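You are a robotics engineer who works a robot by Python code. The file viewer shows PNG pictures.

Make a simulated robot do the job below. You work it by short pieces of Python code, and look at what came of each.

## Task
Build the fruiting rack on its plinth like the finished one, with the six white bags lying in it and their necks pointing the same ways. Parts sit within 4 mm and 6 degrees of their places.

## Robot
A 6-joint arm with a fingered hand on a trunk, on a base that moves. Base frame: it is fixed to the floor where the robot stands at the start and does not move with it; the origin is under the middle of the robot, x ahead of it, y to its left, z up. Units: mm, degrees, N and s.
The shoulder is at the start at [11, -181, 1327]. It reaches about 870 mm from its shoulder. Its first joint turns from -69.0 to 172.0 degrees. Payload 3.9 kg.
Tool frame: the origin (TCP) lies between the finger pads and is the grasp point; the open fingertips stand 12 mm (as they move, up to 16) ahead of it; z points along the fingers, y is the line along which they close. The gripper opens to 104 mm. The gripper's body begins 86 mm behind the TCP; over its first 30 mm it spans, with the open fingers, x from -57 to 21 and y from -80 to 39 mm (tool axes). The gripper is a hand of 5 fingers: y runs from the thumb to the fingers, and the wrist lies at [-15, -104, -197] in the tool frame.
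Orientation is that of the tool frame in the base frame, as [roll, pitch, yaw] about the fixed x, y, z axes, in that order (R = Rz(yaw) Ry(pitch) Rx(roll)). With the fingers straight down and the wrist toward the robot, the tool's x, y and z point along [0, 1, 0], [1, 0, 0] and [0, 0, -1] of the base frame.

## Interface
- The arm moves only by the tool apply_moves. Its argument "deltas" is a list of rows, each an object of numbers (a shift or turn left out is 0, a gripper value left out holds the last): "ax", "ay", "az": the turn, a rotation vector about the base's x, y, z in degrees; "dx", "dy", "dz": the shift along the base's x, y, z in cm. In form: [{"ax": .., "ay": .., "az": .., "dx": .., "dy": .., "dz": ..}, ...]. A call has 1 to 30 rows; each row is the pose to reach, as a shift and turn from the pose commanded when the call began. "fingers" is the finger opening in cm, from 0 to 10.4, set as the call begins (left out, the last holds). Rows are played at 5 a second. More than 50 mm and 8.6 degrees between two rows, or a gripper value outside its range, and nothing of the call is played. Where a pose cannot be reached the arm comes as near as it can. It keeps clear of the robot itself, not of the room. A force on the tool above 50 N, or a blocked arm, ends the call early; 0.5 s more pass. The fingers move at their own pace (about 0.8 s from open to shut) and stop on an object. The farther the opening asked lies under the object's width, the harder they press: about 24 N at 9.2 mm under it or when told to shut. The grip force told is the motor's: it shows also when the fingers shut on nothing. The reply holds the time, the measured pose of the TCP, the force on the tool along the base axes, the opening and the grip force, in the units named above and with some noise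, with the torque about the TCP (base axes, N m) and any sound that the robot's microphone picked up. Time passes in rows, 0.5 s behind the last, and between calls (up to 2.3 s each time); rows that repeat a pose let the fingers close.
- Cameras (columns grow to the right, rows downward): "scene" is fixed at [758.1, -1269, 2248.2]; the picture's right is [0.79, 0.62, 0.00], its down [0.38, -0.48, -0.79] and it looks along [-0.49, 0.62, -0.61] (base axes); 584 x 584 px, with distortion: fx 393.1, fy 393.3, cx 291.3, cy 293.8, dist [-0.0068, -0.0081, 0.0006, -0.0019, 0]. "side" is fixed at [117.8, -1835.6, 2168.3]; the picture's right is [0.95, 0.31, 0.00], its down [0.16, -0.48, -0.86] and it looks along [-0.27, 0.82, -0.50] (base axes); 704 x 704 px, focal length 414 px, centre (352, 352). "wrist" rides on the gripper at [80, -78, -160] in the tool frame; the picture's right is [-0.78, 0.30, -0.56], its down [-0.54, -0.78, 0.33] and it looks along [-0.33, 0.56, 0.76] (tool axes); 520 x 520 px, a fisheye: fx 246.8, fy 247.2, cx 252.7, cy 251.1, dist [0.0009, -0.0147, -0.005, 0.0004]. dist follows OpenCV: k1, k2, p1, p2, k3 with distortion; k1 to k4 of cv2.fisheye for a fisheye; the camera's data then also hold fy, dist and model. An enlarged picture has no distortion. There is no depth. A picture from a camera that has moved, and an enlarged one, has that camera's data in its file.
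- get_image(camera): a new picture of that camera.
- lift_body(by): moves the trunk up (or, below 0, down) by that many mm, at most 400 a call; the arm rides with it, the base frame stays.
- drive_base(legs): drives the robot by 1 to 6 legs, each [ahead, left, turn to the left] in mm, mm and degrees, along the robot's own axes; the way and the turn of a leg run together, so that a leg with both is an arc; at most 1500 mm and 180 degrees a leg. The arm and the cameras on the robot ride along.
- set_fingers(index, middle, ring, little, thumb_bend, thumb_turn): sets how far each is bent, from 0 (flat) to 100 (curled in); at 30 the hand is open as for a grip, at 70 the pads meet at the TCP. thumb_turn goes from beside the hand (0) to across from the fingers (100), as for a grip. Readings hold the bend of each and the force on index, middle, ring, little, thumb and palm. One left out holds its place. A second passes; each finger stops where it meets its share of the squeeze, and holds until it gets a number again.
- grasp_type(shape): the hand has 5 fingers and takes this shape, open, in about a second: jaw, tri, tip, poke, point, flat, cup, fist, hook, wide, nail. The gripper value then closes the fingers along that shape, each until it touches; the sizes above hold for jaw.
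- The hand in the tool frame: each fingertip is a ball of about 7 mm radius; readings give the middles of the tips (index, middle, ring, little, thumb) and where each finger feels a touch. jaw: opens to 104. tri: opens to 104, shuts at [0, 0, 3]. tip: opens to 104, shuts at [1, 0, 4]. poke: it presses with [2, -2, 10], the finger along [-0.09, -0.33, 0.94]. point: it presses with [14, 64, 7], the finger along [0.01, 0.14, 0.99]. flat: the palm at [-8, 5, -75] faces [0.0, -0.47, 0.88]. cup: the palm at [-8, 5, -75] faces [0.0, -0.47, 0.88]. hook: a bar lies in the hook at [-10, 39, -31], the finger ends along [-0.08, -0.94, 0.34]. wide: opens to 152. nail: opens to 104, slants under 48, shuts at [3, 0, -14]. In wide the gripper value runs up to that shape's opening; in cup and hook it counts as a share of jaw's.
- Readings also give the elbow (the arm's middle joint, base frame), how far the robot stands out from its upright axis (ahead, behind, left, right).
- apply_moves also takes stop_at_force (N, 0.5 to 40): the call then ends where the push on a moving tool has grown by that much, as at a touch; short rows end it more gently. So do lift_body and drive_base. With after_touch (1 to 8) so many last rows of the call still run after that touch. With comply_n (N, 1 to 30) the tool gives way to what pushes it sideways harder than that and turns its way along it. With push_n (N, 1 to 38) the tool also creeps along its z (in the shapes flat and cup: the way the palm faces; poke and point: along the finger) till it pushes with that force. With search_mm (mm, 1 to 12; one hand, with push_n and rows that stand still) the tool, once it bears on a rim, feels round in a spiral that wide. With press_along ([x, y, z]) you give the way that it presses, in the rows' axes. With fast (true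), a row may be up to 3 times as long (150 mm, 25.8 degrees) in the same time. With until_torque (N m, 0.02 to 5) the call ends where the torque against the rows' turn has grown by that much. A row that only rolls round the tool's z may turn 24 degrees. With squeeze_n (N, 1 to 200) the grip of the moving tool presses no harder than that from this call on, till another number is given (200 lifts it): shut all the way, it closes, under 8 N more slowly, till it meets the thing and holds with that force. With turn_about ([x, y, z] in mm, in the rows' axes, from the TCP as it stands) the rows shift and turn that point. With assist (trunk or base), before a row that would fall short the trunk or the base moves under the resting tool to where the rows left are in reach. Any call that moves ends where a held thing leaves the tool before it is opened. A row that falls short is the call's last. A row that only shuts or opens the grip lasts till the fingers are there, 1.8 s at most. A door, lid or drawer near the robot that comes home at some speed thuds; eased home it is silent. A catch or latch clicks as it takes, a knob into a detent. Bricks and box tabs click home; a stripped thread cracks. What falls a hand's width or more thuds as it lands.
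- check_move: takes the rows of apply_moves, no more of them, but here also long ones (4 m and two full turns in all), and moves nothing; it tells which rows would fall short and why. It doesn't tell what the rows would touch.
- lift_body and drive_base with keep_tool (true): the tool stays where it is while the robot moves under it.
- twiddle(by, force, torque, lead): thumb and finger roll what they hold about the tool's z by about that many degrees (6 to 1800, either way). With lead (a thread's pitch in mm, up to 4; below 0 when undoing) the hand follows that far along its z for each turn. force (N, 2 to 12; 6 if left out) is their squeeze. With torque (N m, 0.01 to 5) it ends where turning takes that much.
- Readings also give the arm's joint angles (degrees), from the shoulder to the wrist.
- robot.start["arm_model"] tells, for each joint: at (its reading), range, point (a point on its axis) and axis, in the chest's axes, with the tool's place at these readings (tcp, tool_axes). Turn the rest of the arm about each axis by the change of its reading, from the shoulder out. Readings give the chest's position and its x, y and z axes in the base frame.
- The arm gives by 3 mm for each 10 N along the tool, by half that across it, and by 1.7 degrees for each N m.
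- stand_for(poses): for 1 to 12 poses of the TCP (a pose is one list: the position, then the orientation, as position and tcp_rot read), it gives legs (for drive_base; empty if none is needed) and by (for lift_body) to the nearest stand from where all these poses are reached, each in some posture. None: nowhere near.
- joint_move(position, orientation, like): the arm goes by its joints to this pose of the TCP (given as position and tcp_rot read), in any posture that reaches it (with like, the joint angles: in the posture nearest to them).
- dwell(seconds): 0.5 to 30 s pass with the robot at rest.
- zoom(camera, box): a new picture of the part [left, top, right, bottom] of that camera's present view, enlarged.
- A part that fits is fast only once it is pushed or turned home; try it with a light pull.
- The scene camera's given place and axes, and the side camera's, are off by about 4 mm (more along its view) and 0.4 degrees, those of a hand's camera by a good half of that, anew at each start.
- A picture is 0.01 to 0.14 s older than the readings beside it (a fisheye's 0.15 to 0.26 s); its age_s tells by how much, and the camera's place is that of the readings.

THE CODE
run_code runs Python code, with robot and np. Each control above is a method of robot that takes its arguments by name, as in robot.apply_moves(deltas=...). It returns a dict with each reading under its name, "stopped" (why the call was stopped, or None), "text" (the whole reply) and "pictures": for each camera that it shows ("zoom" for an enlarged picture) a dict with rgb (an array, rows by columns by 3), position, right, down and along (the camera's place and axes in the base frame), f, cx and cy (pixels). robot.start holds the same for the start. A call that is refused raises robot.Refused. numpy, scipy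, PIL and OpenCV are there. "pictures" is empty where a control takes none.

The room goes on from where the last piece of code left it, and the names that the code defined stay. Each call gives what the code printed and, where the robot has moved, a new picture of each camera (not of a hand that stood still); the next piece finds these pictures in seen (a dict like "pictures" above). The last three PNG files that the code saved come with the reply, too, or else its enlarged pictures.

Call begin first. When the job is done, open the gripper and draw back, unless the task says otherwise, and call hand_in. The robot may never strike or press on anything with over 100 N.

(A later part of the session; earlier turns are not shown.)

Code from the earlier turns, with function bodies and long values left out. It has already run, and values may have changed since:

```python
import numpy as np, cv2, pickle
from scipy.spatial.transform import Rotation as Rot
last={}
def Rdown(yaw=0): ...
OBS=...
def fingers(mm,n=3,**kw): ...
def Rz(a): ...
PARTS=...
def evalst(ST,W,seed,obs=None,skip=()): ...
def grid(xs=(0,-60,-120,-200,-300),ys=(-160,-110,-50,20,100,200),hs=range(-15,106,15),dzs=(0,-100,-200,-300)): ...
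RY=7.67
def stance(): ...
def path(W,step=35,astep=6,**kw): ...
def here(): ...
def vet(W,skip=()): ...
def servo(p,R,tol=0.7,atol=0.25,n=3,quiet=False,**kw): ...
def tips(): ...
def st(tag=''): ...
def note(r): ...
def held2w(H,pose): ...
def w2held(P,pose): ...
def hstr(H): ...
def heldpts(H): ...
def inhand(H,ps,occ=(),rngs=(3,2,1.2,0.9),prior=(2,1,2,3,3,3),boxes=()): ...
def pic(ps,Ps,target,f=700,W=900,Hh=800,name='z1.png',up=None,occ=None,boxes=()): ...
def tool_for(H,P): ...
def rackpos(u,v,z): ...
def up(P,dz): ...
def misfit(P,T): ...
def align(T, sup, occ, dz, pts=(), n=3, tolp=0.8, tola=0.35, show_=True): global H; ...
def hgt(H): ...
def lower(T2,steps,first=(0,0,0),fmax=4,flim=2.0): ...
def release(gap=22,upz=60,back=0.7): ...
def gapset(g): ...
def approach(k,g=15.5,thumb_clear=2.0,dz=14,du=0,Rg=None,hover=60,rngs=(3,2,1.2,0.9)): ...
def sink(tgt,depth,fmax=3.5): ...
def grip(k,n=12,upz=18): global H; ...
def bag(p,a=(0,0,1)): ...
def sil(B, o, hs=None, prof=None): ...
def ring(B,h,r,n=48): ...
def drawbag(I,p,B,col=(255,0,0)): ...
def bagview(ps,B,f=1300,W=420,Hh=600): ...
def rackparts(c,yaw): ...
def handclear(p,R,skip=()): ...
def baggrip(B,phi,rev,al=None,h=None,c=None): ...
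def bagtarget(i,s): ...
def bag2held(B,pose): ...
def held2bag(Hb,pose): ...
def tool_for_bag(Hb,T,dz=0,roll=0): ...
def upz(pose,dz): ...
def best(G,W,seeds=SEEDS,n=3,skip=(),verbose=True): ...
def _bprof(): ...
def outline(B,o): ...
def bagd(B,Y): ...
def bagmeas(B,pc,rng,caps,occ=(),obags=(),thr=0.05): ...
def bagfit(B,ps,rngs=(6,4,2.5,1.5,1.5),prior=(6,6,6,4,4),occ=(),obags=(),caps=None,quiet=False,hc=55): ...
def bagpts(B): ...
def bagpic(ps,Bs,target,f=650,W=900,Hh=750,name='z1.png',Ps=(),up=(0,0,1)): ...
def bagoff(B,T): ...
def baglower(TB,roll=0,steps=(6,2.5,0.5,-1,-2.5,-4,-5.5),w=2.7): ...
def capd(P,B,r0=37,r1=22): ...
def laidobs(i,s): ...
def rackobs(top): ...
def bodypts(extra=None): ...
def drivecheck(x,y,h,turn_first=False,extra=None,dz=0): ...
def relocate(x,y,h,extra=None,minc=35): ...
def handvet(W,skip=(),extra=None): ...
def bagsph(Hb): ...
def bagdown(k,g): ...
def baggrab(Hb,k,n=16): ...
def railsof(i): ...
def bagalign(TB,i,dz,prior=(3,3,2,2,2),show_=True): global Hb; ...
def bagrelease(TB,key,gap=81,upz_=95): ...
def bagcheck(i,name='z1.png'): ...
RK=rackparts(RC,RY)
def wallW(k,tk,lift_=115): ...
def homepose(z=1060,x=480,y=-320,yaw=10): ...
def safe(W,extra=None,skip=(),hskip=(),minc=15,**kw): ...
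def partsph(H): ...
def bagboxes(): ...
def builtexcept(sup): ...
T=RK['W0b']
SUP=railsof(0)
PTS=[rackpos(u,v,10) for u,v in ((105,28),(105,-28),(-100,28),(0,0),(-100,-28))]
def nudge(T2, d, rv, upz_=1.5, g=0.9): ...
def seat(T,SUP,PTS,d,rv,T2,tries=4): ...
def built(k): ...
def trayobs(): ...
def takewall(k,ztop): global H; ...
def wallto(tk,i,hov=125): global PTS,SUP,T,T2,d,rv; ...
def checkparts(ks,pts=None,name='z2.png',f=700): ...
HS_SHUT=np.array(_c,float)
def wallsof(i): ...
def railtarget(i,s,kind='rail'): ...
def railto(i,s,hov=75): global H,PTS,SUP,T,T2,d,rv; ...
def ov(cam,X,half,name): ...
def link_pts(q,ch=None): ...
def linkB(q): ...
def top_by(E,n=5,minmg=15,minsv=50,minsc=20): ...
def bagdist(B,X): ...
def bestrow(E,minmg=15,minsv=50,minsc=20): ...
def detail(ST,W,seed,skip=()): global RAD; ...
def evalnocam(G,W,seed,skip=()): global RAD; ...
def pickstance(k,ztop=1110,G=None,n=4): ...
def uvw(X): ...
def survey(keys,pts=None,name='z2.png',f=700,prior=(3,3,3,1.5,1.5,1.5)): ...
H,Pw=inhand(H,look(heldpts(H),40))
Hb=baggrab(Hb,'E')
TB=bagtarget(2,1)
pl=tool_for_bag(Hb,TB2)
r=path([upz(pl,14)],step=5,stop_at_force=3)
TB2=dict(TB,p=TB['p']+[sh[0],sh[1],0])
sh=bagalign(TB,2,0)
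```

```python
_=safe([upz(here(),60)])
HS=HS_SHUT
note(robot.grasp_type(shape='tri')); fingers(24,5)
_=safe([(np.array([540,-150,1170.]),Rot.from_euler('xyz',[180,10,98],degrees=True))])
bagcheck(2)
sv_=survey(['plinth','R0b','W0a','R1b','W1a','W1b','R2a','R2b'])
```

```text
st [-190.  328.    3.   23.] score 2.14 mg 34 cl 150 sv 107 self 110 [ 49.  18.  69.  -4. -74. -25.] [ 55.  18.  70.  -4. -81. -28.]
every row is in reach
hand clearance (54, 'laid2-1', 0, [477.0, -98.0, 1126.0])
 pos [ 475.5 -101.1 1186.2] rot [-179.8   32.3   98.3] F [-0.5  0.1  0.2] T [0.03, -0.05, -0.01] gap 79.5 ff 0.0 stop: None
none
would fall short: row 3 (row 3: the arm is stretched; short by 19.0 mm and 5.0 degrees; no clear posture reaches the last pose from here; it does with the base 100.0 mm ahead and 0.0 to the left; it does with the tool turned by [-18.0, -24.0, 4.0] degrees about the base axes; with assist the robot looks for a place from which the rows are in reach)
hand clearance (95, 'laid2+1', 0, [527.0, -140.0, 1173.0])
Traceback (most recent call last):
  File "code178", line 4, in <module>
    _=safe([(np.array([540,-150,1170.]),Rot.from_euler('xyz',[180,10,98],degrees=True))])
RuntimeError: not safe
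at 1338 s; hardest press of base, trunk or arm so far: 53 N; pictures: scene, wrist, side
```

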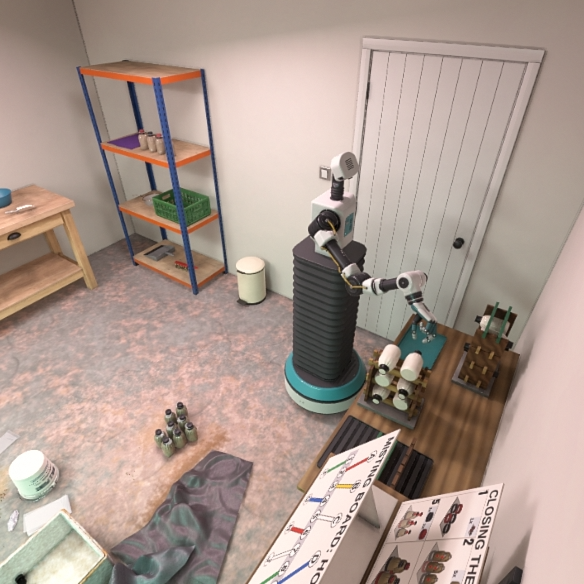

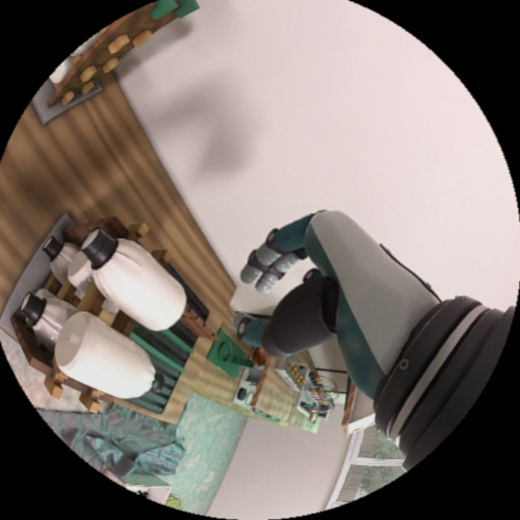

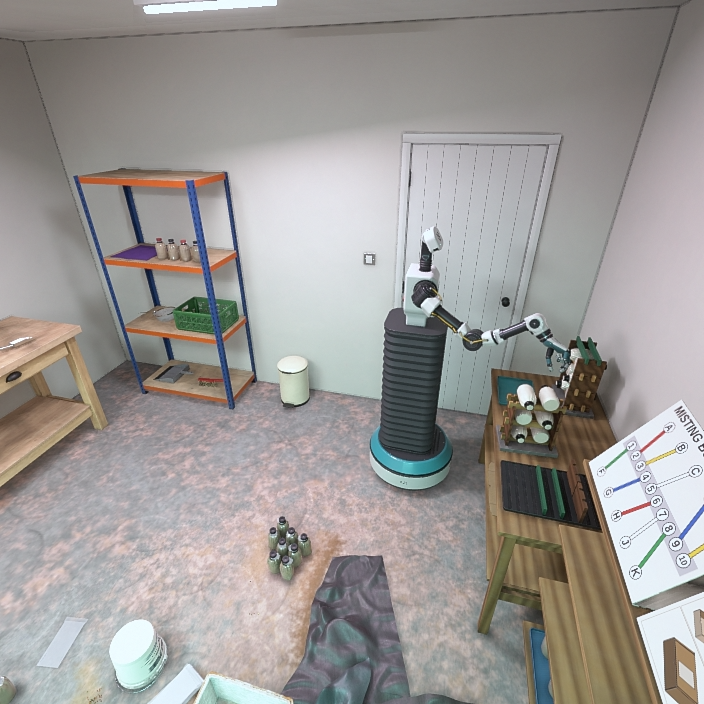

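```python
G5=grid(xs=(-60,-120,-180,-240,-300,-360,-420),ys=range(-140,300,60),hs=range(0,56,5),dzs=(22,))
for tk in ('W2b','W2a'):
    pl=(RK[tk]['p']+[0,0,-6],Rdown(RY))
    E=evalst(G5,[upz(pl,125),pl],[40,35,0,85,25,-85,10]); print(tk); top_by(E,5,minmg=10,minsv=45,minsc=50)
for k in ('w0b','w0a'):
    P=PARTS[k]; R_=Rdown(3.5)
    W=[(np.r_[P['p'][:2],1205],R_),(P['p']+[0,0,-6],R_)]
    E=evalst(grid(xs=(5,-20,-60,-120),ys=(-155,-130,-90,-40,20),hs=range(-20,41,5),dzs=(22,)),W,[20,25,0,90,20,-70,0],skip=[o for o in OBS if o.startswith('tw_')]+['tray']); print(k); top_by(E,4,minmg=10,minsv=45,minsc=30)
```

```text
W2b
   [-180.  220.    0.   22.] mg 32 cl 122 sv 55 self 141 [ 64.  11.  43.  15. -71. -16.]
   [-300.  100.   40.   22.] mg 32 cl 122 sv 46 self 168 [ 46.  49.  52.  31. -69.   3.]
   [-300. -140.   45.   22.] mg 32 cl 122 sv 61 self 150 [ 56.  29.  48.   6. -71.  18.]
   [-300.  -80.   40.   22.] mg 32 cl 122 sv 59 self 150 [ 57.  29.  47.   8. -70.  13.]
   [-240.  160.   15.   22.] mg 34 cl 122 sv 49 self 151 [ 63.  21.  41.  16. -69.  -9.]
W2a
   [-420.  100.   10.   22.] mg 32 cl 155 sv 62 self 136 [ 61.  13.  46.  11. -71.  -7.]
   [-420.  160.   10.   22.] mg 34 cl 155 sv 48 self 150 [ 64.  18.  40.  16. -69. -12.]
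   [-420.  220.   20.   22.] mg 30 cl 155 sv 52 self 161 [ 54.  38.  50.  31. -72. -12.]
   [-420.   40.   10.   22.] mg 29 cl 155 sv 69 self 126 [ 61.   6.  48.   5. -72.  -2.]
   [-420.  160.   15.   22.] mg 29 cl 155 sv 62 self 146 [ 57.  25.  51.  20. -73.  -9.]
w0b
   [  5. -90.  15.  22.] mg 25 cl 179 sv 51 self 114 [ 16.  36.  65.  37. -48.  -4.]
   [ -20. -155.   20.   22.] mg 23 cl 179 sv 51 self 106 [ 14.  34.  69.  30. -49.   6.]
   [ -60. -130.   20.   22.] mg 22 cl 178 sv 60 self 115 [ 27.  34.  50.  34. -45.  -7.]
   [-20. -90.  15.  22.] mg 22 cl 168 sv 66 self 112 [ 24.  34.  55.  37. -47. -10.]
w0a
   [-20. -40.  20.  22.] mg 21 cl 62 sv 51 self 97 [ 11.  32.  73.  26. -50.  10.]
   [-120.  -90.   30.   22.] mg 22 cl 60 sv 61 self 116 [ 26.  34.  49.  27. -44.   6.]
   [-60. -90.  25.  22.] mg 17 cl 60 sv 61 self 91 [ 15.  31.  68.  22. -50.  13.]
   [ -60. -130.   20.   22.] mg 11 cl 62 sv 96 self 45 [ 23.  20.  64.  13. -52.  10.]
at 1338 s; hardest press of base, trunk or arm so far: 53 N; pictures: none, as the robot has not moved
```

```python
relocate(-190,60,20); print(stance(),here()[0])
_=safe([(np.array([510,-150,1175.]),Rdown(8))])
bagcheck(2)
sv_=survey(['plinth','R0b','W0a','R1b','W1a','W1b','R2a','R2b'])
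```

```text
drive clearance (101, 'laid2+1') True tool ends at [ 570.32 -159.05 1186.2 ]
drive [-191.0, 64.4, 20.3] pos [ 570.5 -156.6 1186.1] rot [-179.8   32.3  115. ] F [ 0.3 -0.1  0.1] T [0.01, -0.03, -0.01] gap 24.0 ff 0.1 stop: None
[-191.    64.4   20.3   23.4] [ 570.5 -156.6 1186.1]
st [-191.   64.   20.   23.] score 1.28 mg 19 cl 133 sv 99 self 128 [ 54.  19.  70.  -3. -81. -28.] [ 48.  30.  84.  22. -96.   6.]
every row is in reach
hand clearance (95, 'laid2+1', 0, [510.0, -150.0, 1175.0])
 pos [ 511.3 -148.4 1176.8] rot [179.9   0.2  97.8] F [ 0.2 -0.5 -0.3] T [0.02, 0.04, 0.02] gap 24.0 ff 0.0 stop: None
fit n 258 inl 0.85 med 0.17 x [ 0.69  0.21  0.31  0.04 -0.02  0.29] sd [0.08 0.05 0.16 0.09 0.09 0.03] 
    rail p=[ 425.67  -84.47 1013.99] yaw -172.04 pitch -0.02 roll 0.04
bagfit n 188 inl 0.88 med 0.29 x [-0.18 -0.19  0.97 -0.22 -0.46] sd [0.15 0.57 0.19 0.19 0.45] p [ 375.4   -70.02 1034.26] a [0.137, -0.991, 0.008]
(2, -1) off its place [ 0.16 -0.97  0.15] [0.22 0.46]
bagfit n 174 inl 0.87 med 0.30 x [-0.35 -0.38 -1.59 -0.39 -0.15] sd [0.15 0.49 0.17 0.21 0.6 ] p [ 484.02 -156.92 1034.74] a [-0.14, 0.99, 0.003]
(2, 1) off its place [-0.32 -1.59  0.36] [-0.39  0.15]
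plinth  du,dv,dz [-0.3  0.1  1.5] rot [-0.5  0.2  0.1] n 81 inl 0.98
R0b     du,dv,dz [ 0.   0.2 -0. ] rot [-0.2 -0.  -0.1] n 19 inl 1.00
W0a     du,dv,dz [-0.3  0.3 -0.3] rot [ 0.1 -0.   0.5] n 2 inl 1.00
R1b     du,dv,dz [-0.   0.7  0. ] rot [-0.2  0.   0. ] n 19 inl 0.79
W1a     du,dv,dz [-0.9  0.  -0.4] rot [ 0.4 -0.2 -0.2] n 87 inl 0.71
W1b     du,dv,dz [-0.6  0.8 -0.8] rot [-0.5  0.5 -0.2] n 71 inl 0.70
R2a     du,dv,dz [-0.7  0.1  0.1] rot [-0.4 -0.2  0.4] n 139 inl 0.88
R2b     du,dv,dz [-0.7  0.   0.3] rot [-0.3  0.2  0.2] n 129 inl 0.88
at 1345 s; hardest press of base, trunk or arm so far: 53 N; pictures: scene, wrist, side, z1.png, z2.png
```

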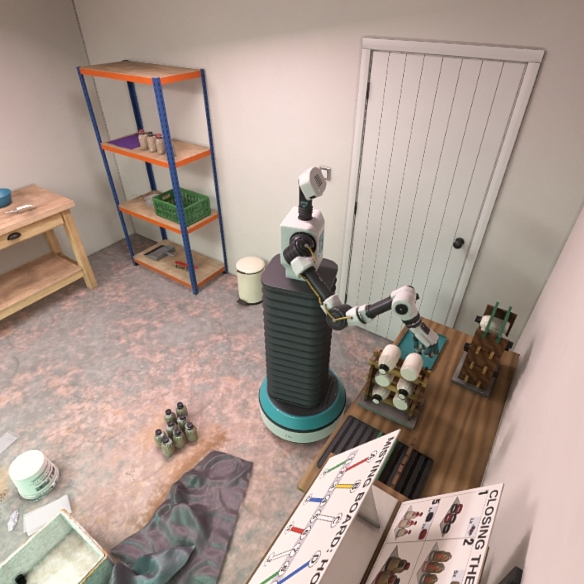

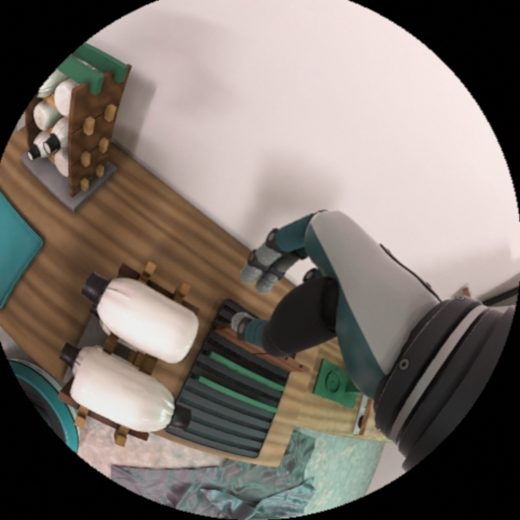

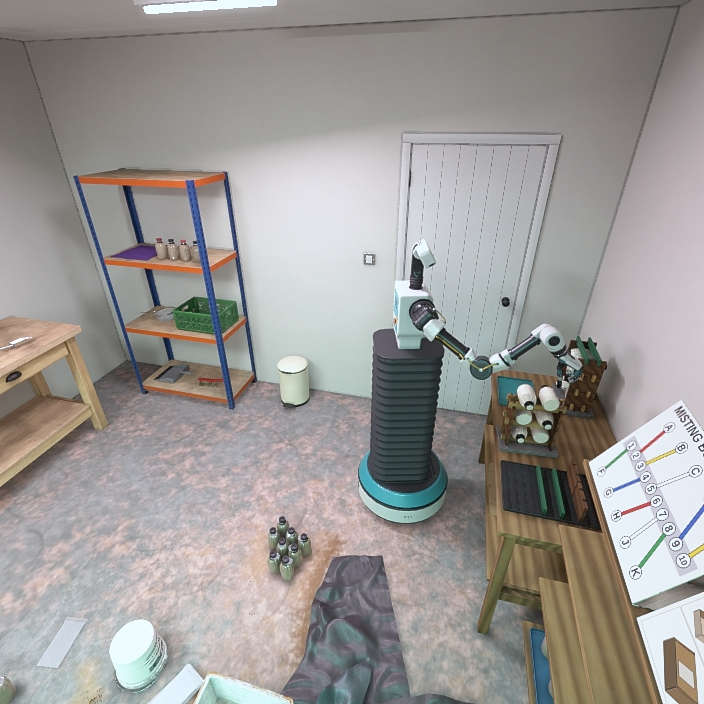

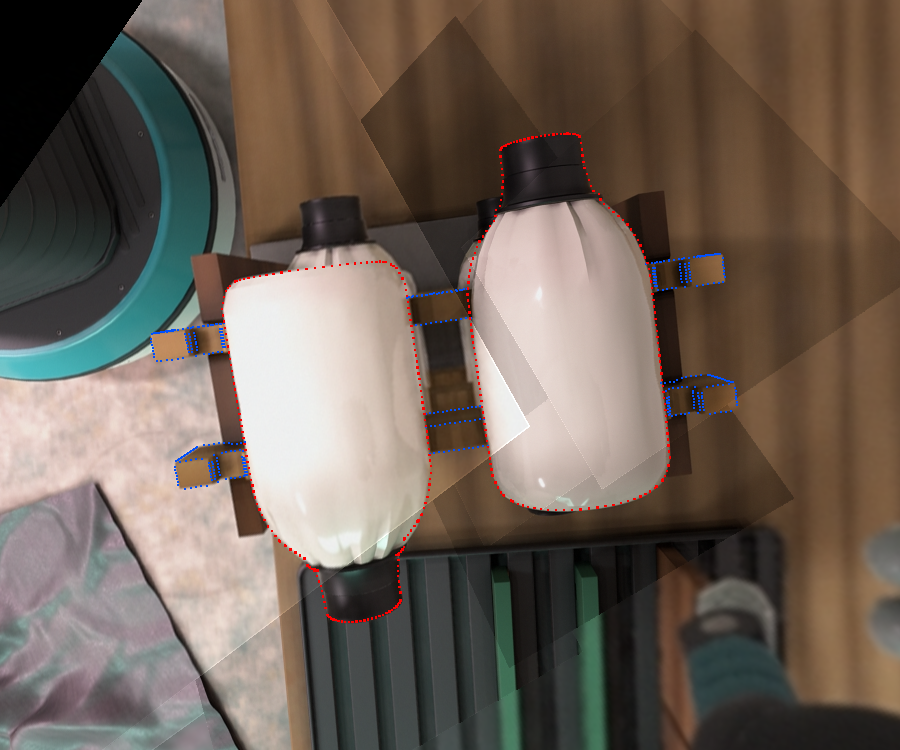

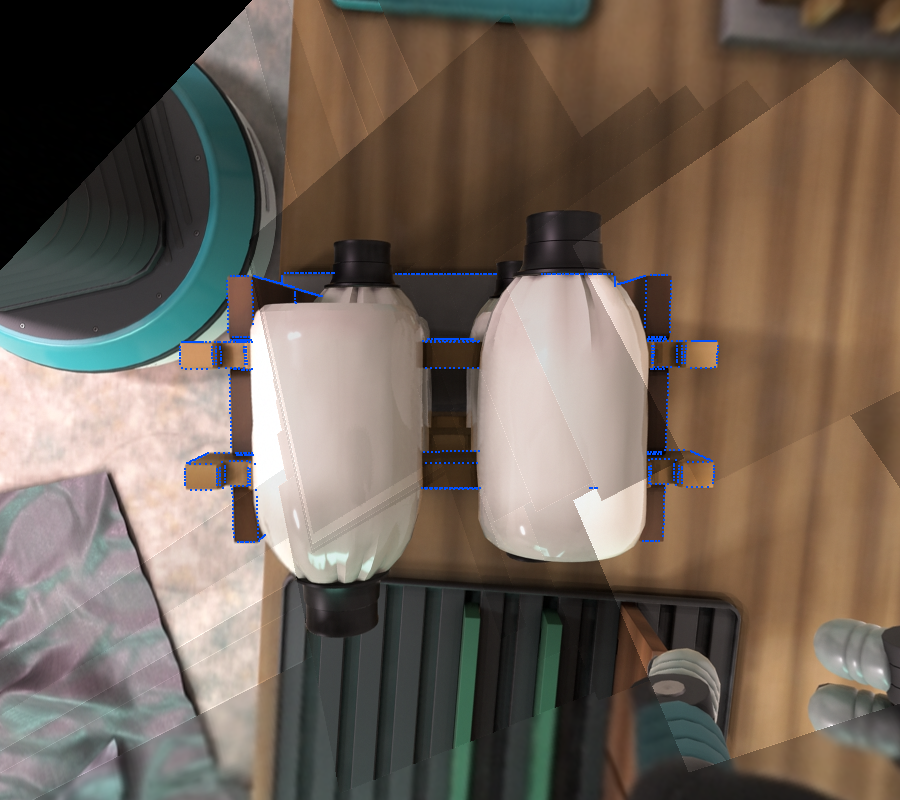

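```python
relocate(-20,-100,16); print(stance())
P=PARTS['w0b']
_=safe([(np.r_[P['p'][:2],1150],Rdown(3.5)),(P['p']+[0,0,90],Rdown(3.5))])
W=[(P['p']+[0,0,-6],Rdown(3.5))]
_=vet(W,skip=('tw_w0b',)); print(detail(stance(),[here()]+W,last['joint angles'],skip=('tw_w0b',)))
tgt,Rg=approach('w0b',g=18,thumb_clear=None)
print(tgt)
```

```text
drive clearance (96, 'laid2+1') True tool ends at [ 663.96 -364.93 1176.8 ]
drive [-17.5, -103.0, 15.3] pos [ 662.7 -369.2 1177.3] rot [179.9   0.1  93.3] F [-0.1 -0.3  0.2] T [-0.01, 0.01, -0.02] gap 24.0 ff 0.0 stop: None
[ -17.5 -103.    15.3   22.4]
st [ -18. -103.   15.   22.] score 1.23 mg 19 cl 121 sv 67 self 132 [ 49.  29.  84.  21. -96.   6.] [ 18.  41.  77.  37. -61.   3.]
every row is in reach
hand clearance (80, 'tw_w0b', 7, [616.0, -476.0, 946.0])
 pos [ 617.5 -476.   946.9] rot [179.9   0.   93.8] F [-0.2  0.  -0.1] T [-0.02, -0.02, 0.03] gap 24.0 ff 0.1 stop: None
st [ -18. -103.   15.   22.] score 1.48 mg 54 cl 134 sv 74 self 107 [ 19.  41.  77.  37. -61.   3.] [ 22.  33.  58.  35. -48.  -7.]
every row is in reach
[('upper', 211, 'laid2-1'), ('elbow', 179, 'laid2-1'), ('f0', 181, 'laid2-1'), ('f1', 177, 'laid2-1'), ('f2', 170, 'tw_w0a'), ('br', 165, 'tw_w0a'), ('wr', 134, 'tw_w0a'), ('cam', 142, 'tw_w0a')]
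 pos [ 618.3 -476.1  882. ] rot [-180.    -0.1   93.4] F [-0.2  0.3  0.9] T [-0.01, 0.01, 0.0] gap 24.0 ff 0.1 stop: None
real gap 18.3 [[9.3, 16.0, 4.6], [-9.0, 16.0, 3.8], [-0.2, -16.3, 3.2]]
fit n 97 inl 0.86 med 0.07 x [ 0.25 -0.03 -0.39  0.02 -0.07  0.17] sd [0.12 0.2  0.47 0.23 0.21 0.16] 
    wall p=[ 616.4  -476.14  855.46] yaw 93.66 pitch -0.07 roll 0.02
servo 2 at [ 616.2  -476.09  869.05] err [ 0.35 -0.03  0.41] [-0.1  -0.08 -0.13] F [-0.7, -0.1, 0.6]
[ 616.55 -476.13  855.46]
at 1358 s; hardest press of base, trunk or arm so far: 53 N; pictures: scene, wrist, side, z1.png
```

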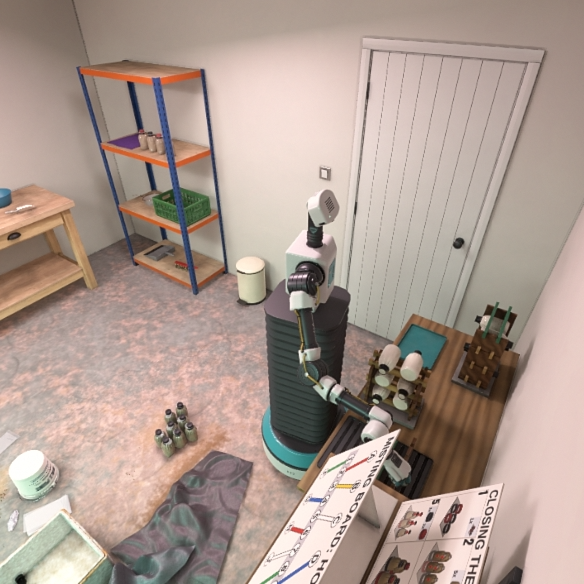

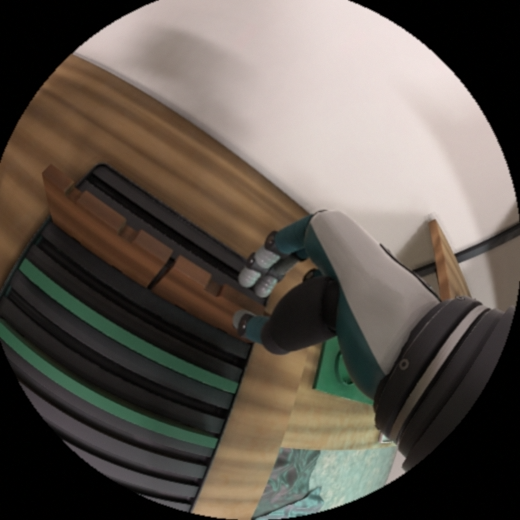

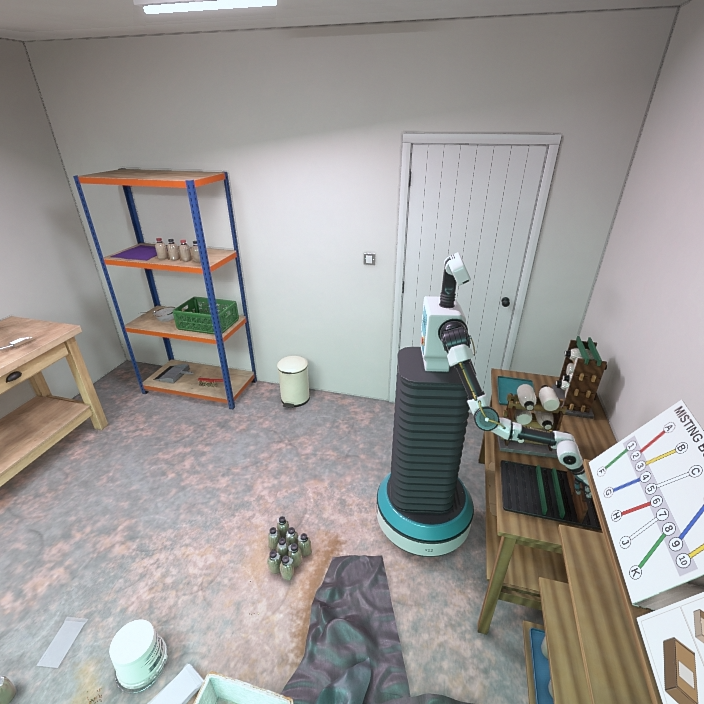

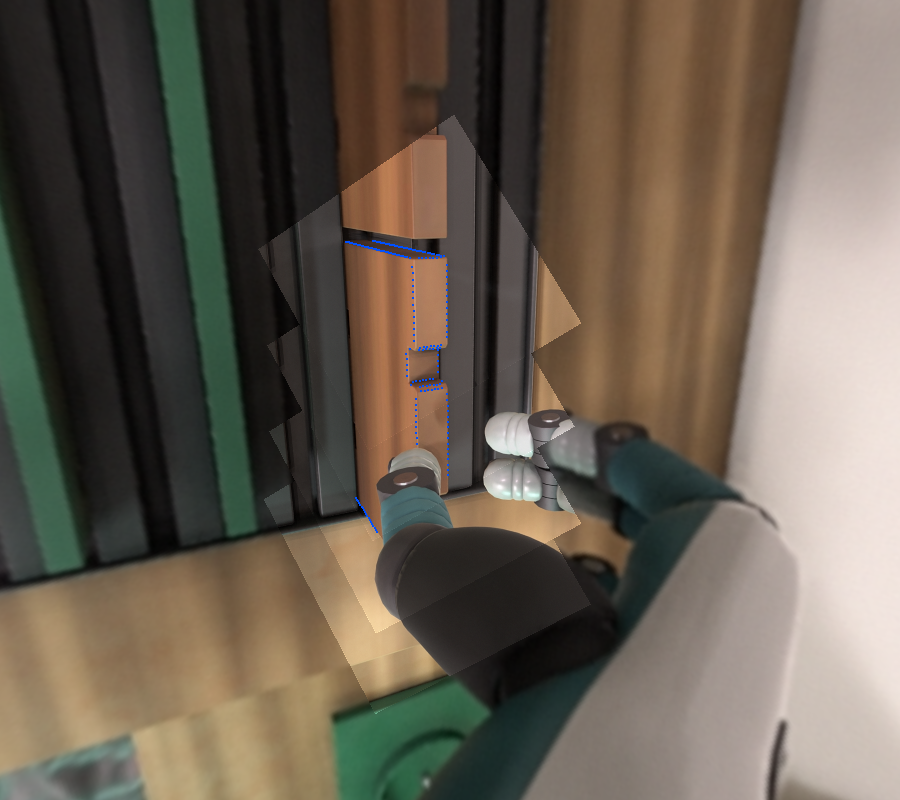

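```python
assert sink(tgt,6.5)
takewall('w0b',1205)
relocate(-200,50,22,extra=partsph(H)); print(stance())
wallto('W2b',2)
```

```text
sink [ 0.04 -0.85  3.62] F [-0.09  0.07 -0.12] [0.1, 0.0, 0.0, 0.0, 0.0, 0.0] 
sink [-0.53  0.68  0.  ] F [ 0.02  0.33 -0.04] [0.1, 0.1, 0.0, 0.1, 0.0, 0.0] 
sink [ 0.81 -0.21 -5.81] F [ 0.08 -0.43  0.02] [0.1, 0.1, 0.0, 0.1, 0.0, 0.0] 
shut p [ 617.38 -476.55  849.57] F [ 0.01 -0.09  0.16] T [0.01, -0.02, -0.02] ff [5.5, 7.8, 0.1, 0.1, 13.2, 0.1] gap 6.4 tips [[7.9, 10.3, 4.6], [-7.3, 9.6, 3.7], [0.4, -11.9, 2.9]] 
touch ['touch: [[8.1, 6.3, 3.3], [-7.6, 4.8, 3.3], -, -, [0.2, -7.4, 3.4]]']
 p [ 616.64 -475.89  852.2 ] F [ 0.38 -0.1  -1.16] T [0.03, -0.01, 0.01] ff [5.8, 7.6, 0.0, 0.1, 13.2, 0.1] gap 5.9 tips [[7.9, 10.3, 4.6], [-7.3, 9.6, 3.7], [0.4, -11.9, 2.9]] 
 p [ 615.76 -475.98  866.  ] F [ 0.06 -0.02 -0.79] T [0.02, -0.05, 0.01] ff [5.9, 7.6, 0.0, 0.0, 13.5, 0.0] gap 5.9 tips [[7.9, 10.3, 4.6], [-10.2, 8.3, 4.5], [0.4, -11.9, 2.9]] 
 p [ 617.61 -477.46 1204.02] F [ 0.34 -0.18 -1.15] T [0.02, 0.0, 0.02] ff [5.7, 8.8, 0.0, 0.1, 14.4, 0.0] gap 6.8 tips [[7.9, 10.3, 4.6], [-10.6, 9.1, 4.2], [-0.4, -11.9, 2.8]] 
fit n 229 inl 0.84 med 0.09 x [-1.2   0.18  0.44 -0.3   1.49 -1.32] sd [0.1  0.21 0.37 0.1  0.09 0.08] 
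    wall p=[ 617.29 -478.43 1210.27] yaw 92.31 pitch 1.36 roll -0.39
    held p=[-0.93 -0.28 -6.25] rot(u,v,w)=[-0.33  1.52 -1.47]
drive clearance (53, 'laid2+1') True tool ends at [ 474.02 -248.4  1203.8 ]
drive [-198.9, 48.0, 22.1] pos [ 471.7 -248.1 1204.3] rot [-180.    -0.1  100.3] F [ 0.2  0.6 -0.4] T [-0.03, -0.01, -0.01] gap 6.8 ff 14.1 stop: None
[-198.9   48.    22.1   22.7]
st [-199.   48.   22.   23.] score 1.05 mg 16 cl 165 sv 64 self 144 [ 39.  52.  91.  46. -94.  10.] [ 58.  22.  75.  14. -97.   5.]
every row is in reach
hand clearance (42, 'laid2+1', 'held', [485.0, -215.0, 1206.0])
 pos [ 530.5  -99.  1210.7] rot [-179.8   -1.2   99.4] F [ 0.4  0.  -1. ] T [0.02, 0.0, 0.01] gap 6.3 ff 14.0 stop: None
servo 1 at [ 528.99  -96.72 1196.06] err [ 0.39 -0.71 -0.58] [-0.19 -0.13  0.34] F [-0.6, -0.8, -0.8]
fit n 225 inl 0.89 med 0.06 x [-0.3  -0.06 -0.39  0.11 -1.7   2.35] sd [0.09 0.21 0.39 0.09 0.09 0.08] 
    wall p=[ 528.9   -98.22 1200.88] yaw 99.68 pitch -1.92 roll 0.18
    held p=[-1.24 -0.22 -5.87] rot(u,v,w)=[-0.21 -0.18  0.88]
servo 1 at [ 528.44  -97.39 1186.63] err [ 0.93  0.08 -0.81] [-0.16  0.26 -0.16] F [-0.6, 0.3, -0.8]
0 held p=[ 0.13 -1.13 -6.86] rot(u,v,w)=[-0.78 -0.2  -0.7 ] | support moved [-0.75  0.21 -0.64] | off (along,across,up) [ 1.13 -0.85 35.66] rot [-0.66 -0.1  -1.59]
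1 held p=[ 0.04 -1.08 -6.42] rot(u,v,w)=[-1.27 -0.03 -1.96] | support moved [ 0.26 -0.46 -0.09] | off (along,across,up) [ 0.13 -0.18 18.63] rot [-0.49  0.18 -1.24]
2 held p=[-0.02 -0.74 -6.5 ] rot(u,v,w)=[-0.57  0.16 -2.8 ] | support moved [ 1.27 -0.41  0.34] | off (along,across,up) [ 0.37  1.46 19.54] rot [ 0.61 -0.11 -1.08]
3 held p=[ 0.21 -0.42 -6.35] rot(u,v,w)=[-0.13  0.93 -3.19] | support moved [-0.58 -0.91  0.01] | off (along,across,up) [-1.47 -0.08 20.42] rot [ 0.9   1.1  -0.56]
at 1394 s; hardest press of base, trunk or arm so far: 53 N; pictures: scene, wrist, side, z2.png, z1.png
```

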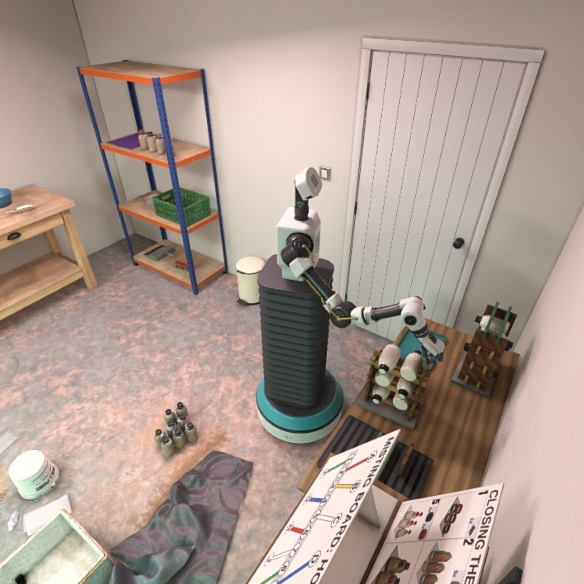

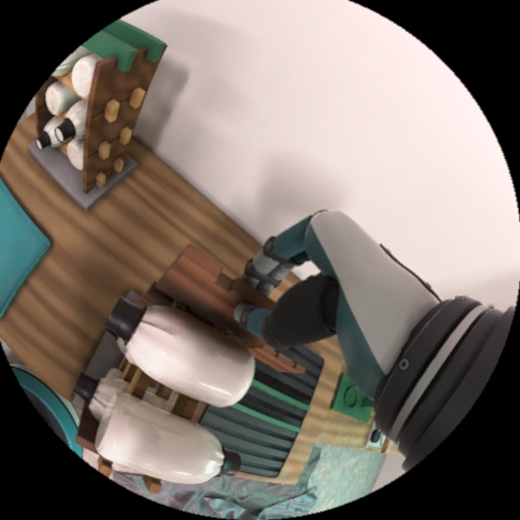

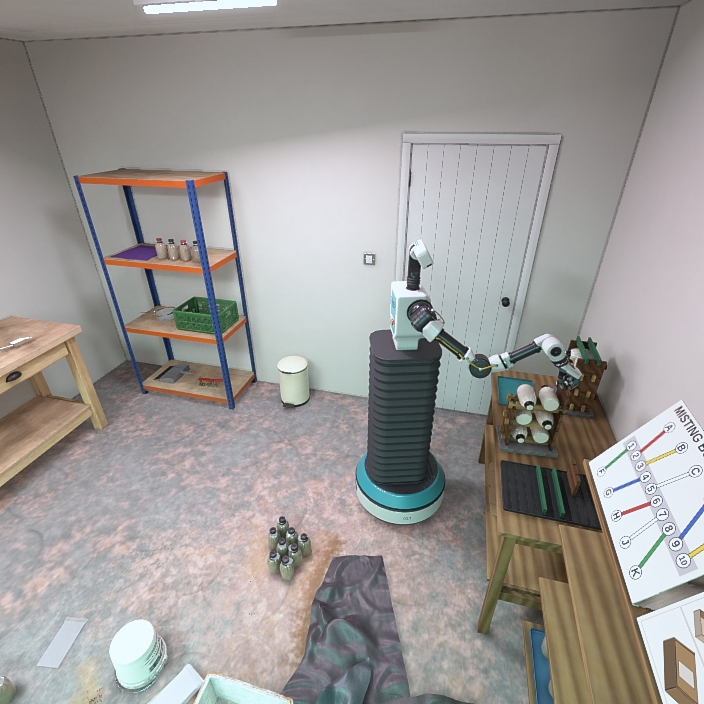

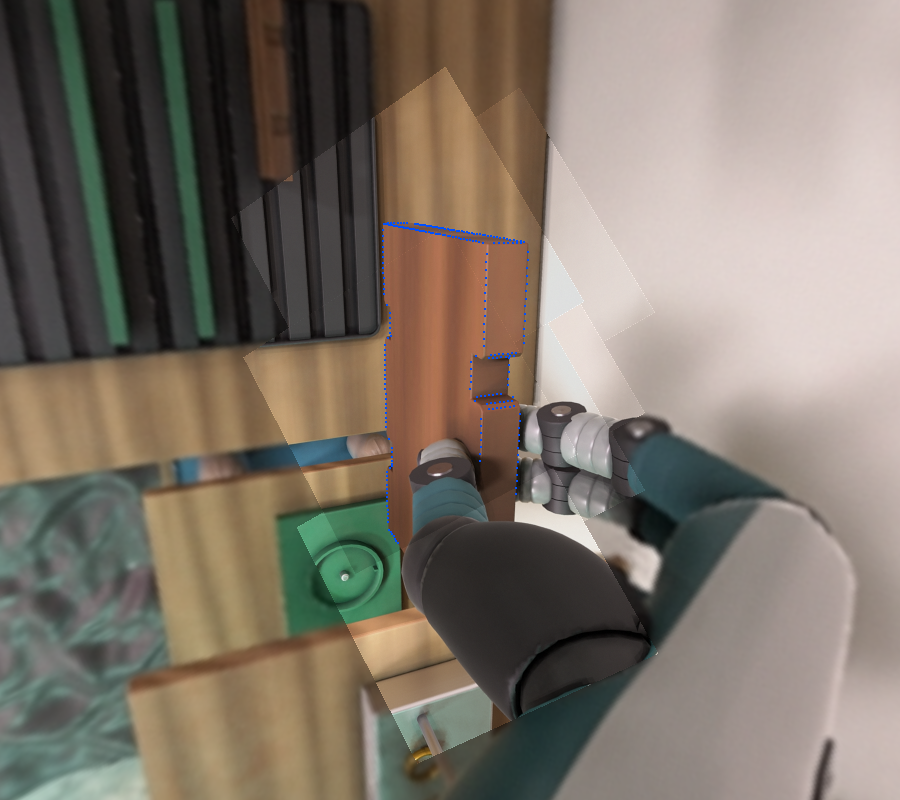

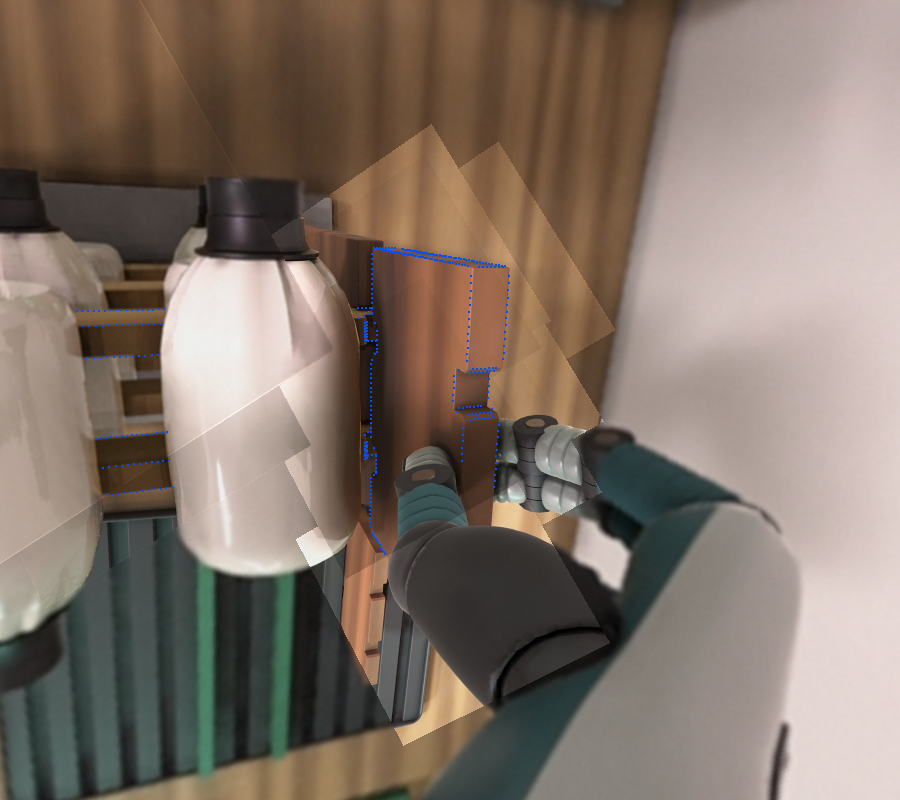

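```python
d,rv,T2=align(T,SUP,builtexcept(SUP),19,pts=PTS,n=4,show_=False); st()
ok=False
if np.hypot(d[0],d[1])<1.3 and np.abs(rv).max()<0.8:
    ok,d,rv,T2=seat(T,SUP,PTS,d,rv,T2)
print(ok)
```

```text
0 held p=[ 0.27 -0.42 -6.21] rot(u,v,w)=[-0.18  1.34 -2.95] | support moved [-0.57 -0.85 -0.04] | off (along,across,up) [-2.13 -0.16 20.24] rot [ 0.83  1.5  -0.33]
1 held p=[ 0.31 -0.52 -6.35] rot(u,v,w)=[-0.19  1.37 -2.98] | support moved [ 0.11 -0.62 -0.37] | off (along,across,up) [-0.15  0.15 19.34] rot [-0.15  0.03  0.15]
 p [ 529.56  -99.14 1104.31] F [ 0.14  0.32 -0.36] T [0.02, -0.01, 0.03] ff [4.8, 8.3, 0.1, 0.1, 13.2, 0.0] gap 5.4 tips [[7.8, 10.1, 4.3], [-7.9, 9.0, 3.4], [1.7, -11.4, 2.3]] 
off [ 0.   0.4 15.1] F [-0.03  0.47 -0.92] T [-0.02, 0.02, 0.0] [4.8, 8.5, 13.1] 
off [ 0.65  1.11 11.55] F [-0.03  0.14 -0.84] T [-0.04, -0.02, -0.04] [5.3, 8.7, 13.8] 
off [0.62 0.6  8.42] F [ 0.13  0.03 -0.74] T [0.0, 0.02, 0.05] [4.8, 8.5, 13.3] 
off [0.64 1.59 2.88] F [ 0.02  0.06 -0.85] T [-0.01, 0.02, -0.03] [4.8, 8.5, 13.3] 
off [0.01 1.11 1.74] F [-0.12 -0.36 -0.82] T [0.03, 0.0, 0.01] [4.9, 8.5, 13.3] 
off [0.06 0.16 0.21] F [ 0.01  0.15 -0.62] T [-0.01, 0.03, -0.01] [4.9, 8.5, 13.3] 
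off [-0.19 -0.01  0.06] F [0.18 0.35 1.69] T [-0.02, 0.03, 0.0] [5.1, 8.8, 13.6] 
0 held p=[-0.06 -0.14 -6.08] rot(u,v,w)=[-0.09  1.21 -3.17] | support moved [-0.05 -0.82  0.24] | off (along,across,up) [ 0.   -0.77 -0.83] rot [-0.11 -0.14  0.1 ]
SEATED
True
at 1409 s; hardest press of base, trunk or arm so far: 53 N; pictures: scene, wrist, side, z1.png
```

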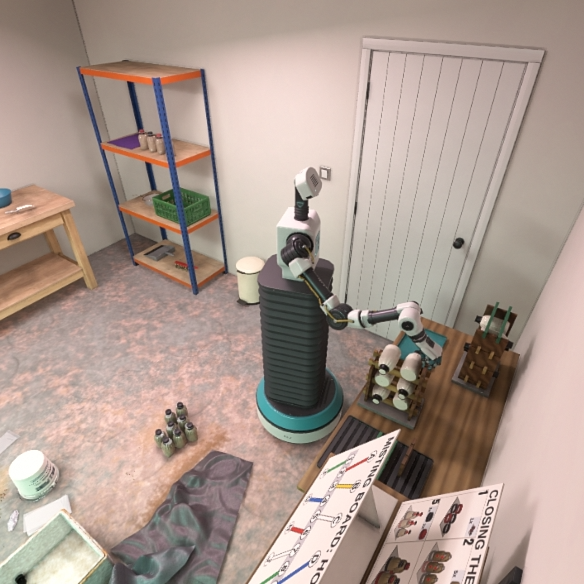

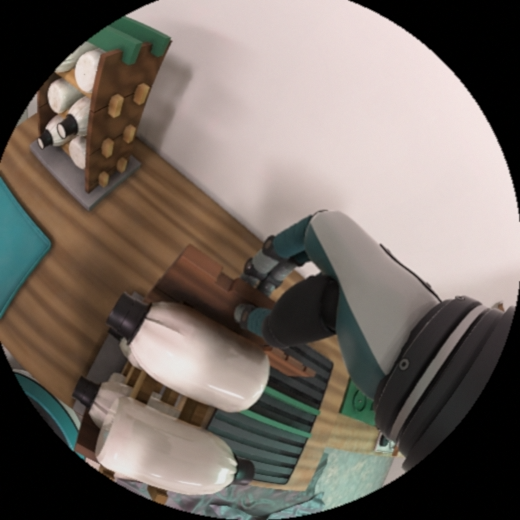

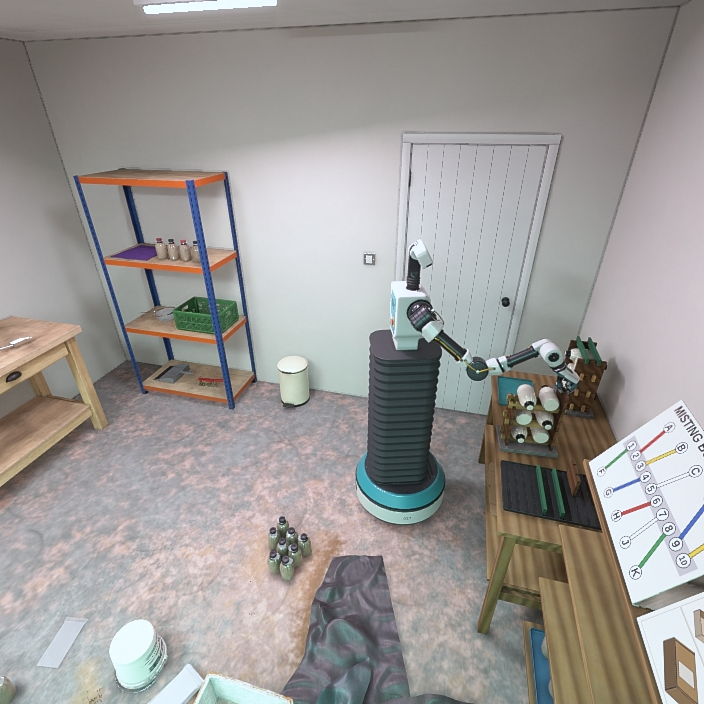

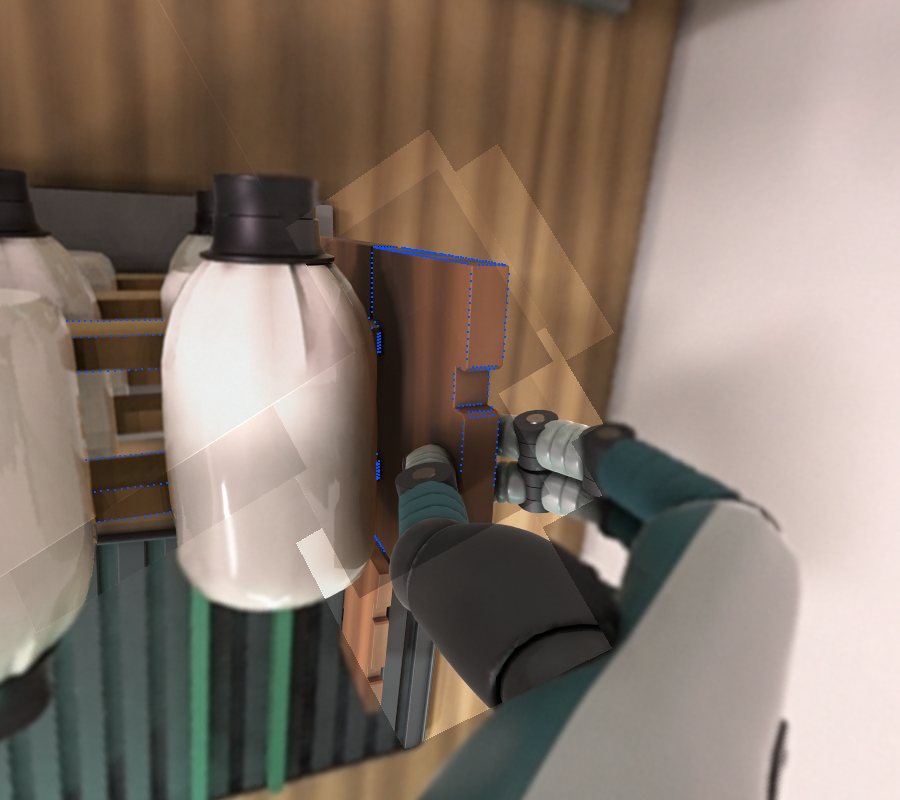

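```python
release(22,90); built('W2b')
Qs=checkparts(['W2b','R2a','R2b'])
_=safe([(np.array([535,-150,1195.]),Rdown(10))])
relocate(-70,-80,25); print(stance())
P=PARTS['w0a']
W=[(np.r_[P['p'][:2]+[10,-10],1180],Rdown(3.5)),(P['p']+[0,0,90],Rdown(3.5))]
print(detail(stance(),[here()]+W+[(P['p']+[0,0,-6],Rdown(3.5))],last['joint angles'],skip=('tw_w0a',)))
handvet(W+[(P['p']+[0,0,-6],Rdown(3.5))],skip=('tw_w0a',))
```

```text
open p [ 528.97  -98.88 1083.87] F [0.06 0.06 0.13] T [0.02, 0.02, -0.01] ff [0.1, 0.1, 0.1, 0.0, 0.1, 0.0] gap 23.5 tips [[9.0, 17.8, 3.4], [-9.5, 19.3, 3.9], [-0.6, -19.3, 3.2]] 
W2b off [-1.18  0.42  0.34] [-0.18 -0.23  0.18]
R2a off [ 0.35  1.47 -0.76] [0.8  0.23 0.36]
R2b off [-0.27  1.32  1.21] [0.09 0.21 0.33]
st [-199.   48.   22.   23.] score 1.40 mg 21 cl 146 sv 93 self 135 [ 53.  23.  76.  17. -94.   4.] [ 56.  29.  74.  20. -94.   2.]
every row is in reach
hand clearance (72, 'W2b', 10, [529.0, -101.0, 1174.0])
 pos [ 535.5 -148.2 1195.1] rot [179.9  -0.2 100. ] F [-0.4 -0.1  0.5] T [0.01, -0.03, -0.04] gap 23.5 ff 0.1 stop: None
drive clearance (92, 'W2b') True tool ends at [ 673.39 -238.79 1195.1 ]
drive [-71.1, -77.2, 24.7] pos [ 675.1 -242.5 1195.5] rot [179.9  -0.3 102.6] F [0.1 0.4 0.1] T [0.0, 0.0, 0.02] gap 23.5 ff 0.0 stop: None
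[-71.1 -77.2  24.7  22.2]
[('upper', 132, 'laid2-1'), ('elbow', 103, 'laid2-1'), ('f0', 104, 'laid2-1'), ('f1', 65, 'laid2-1'), ('f2', 63, 'laid2-1'), ('br', 62, 'laid2-1'), ('wr', 133, 'laid1+1'), ('cam', 65, 'laid1+1')]
hand clearance (42, 'tray', 0, [608.0, -341.0, 850.0])
at 1419 s; hardest press of base, trunk or arm so far: 53 N; pictures: scene, wrist, side, z2.png
```

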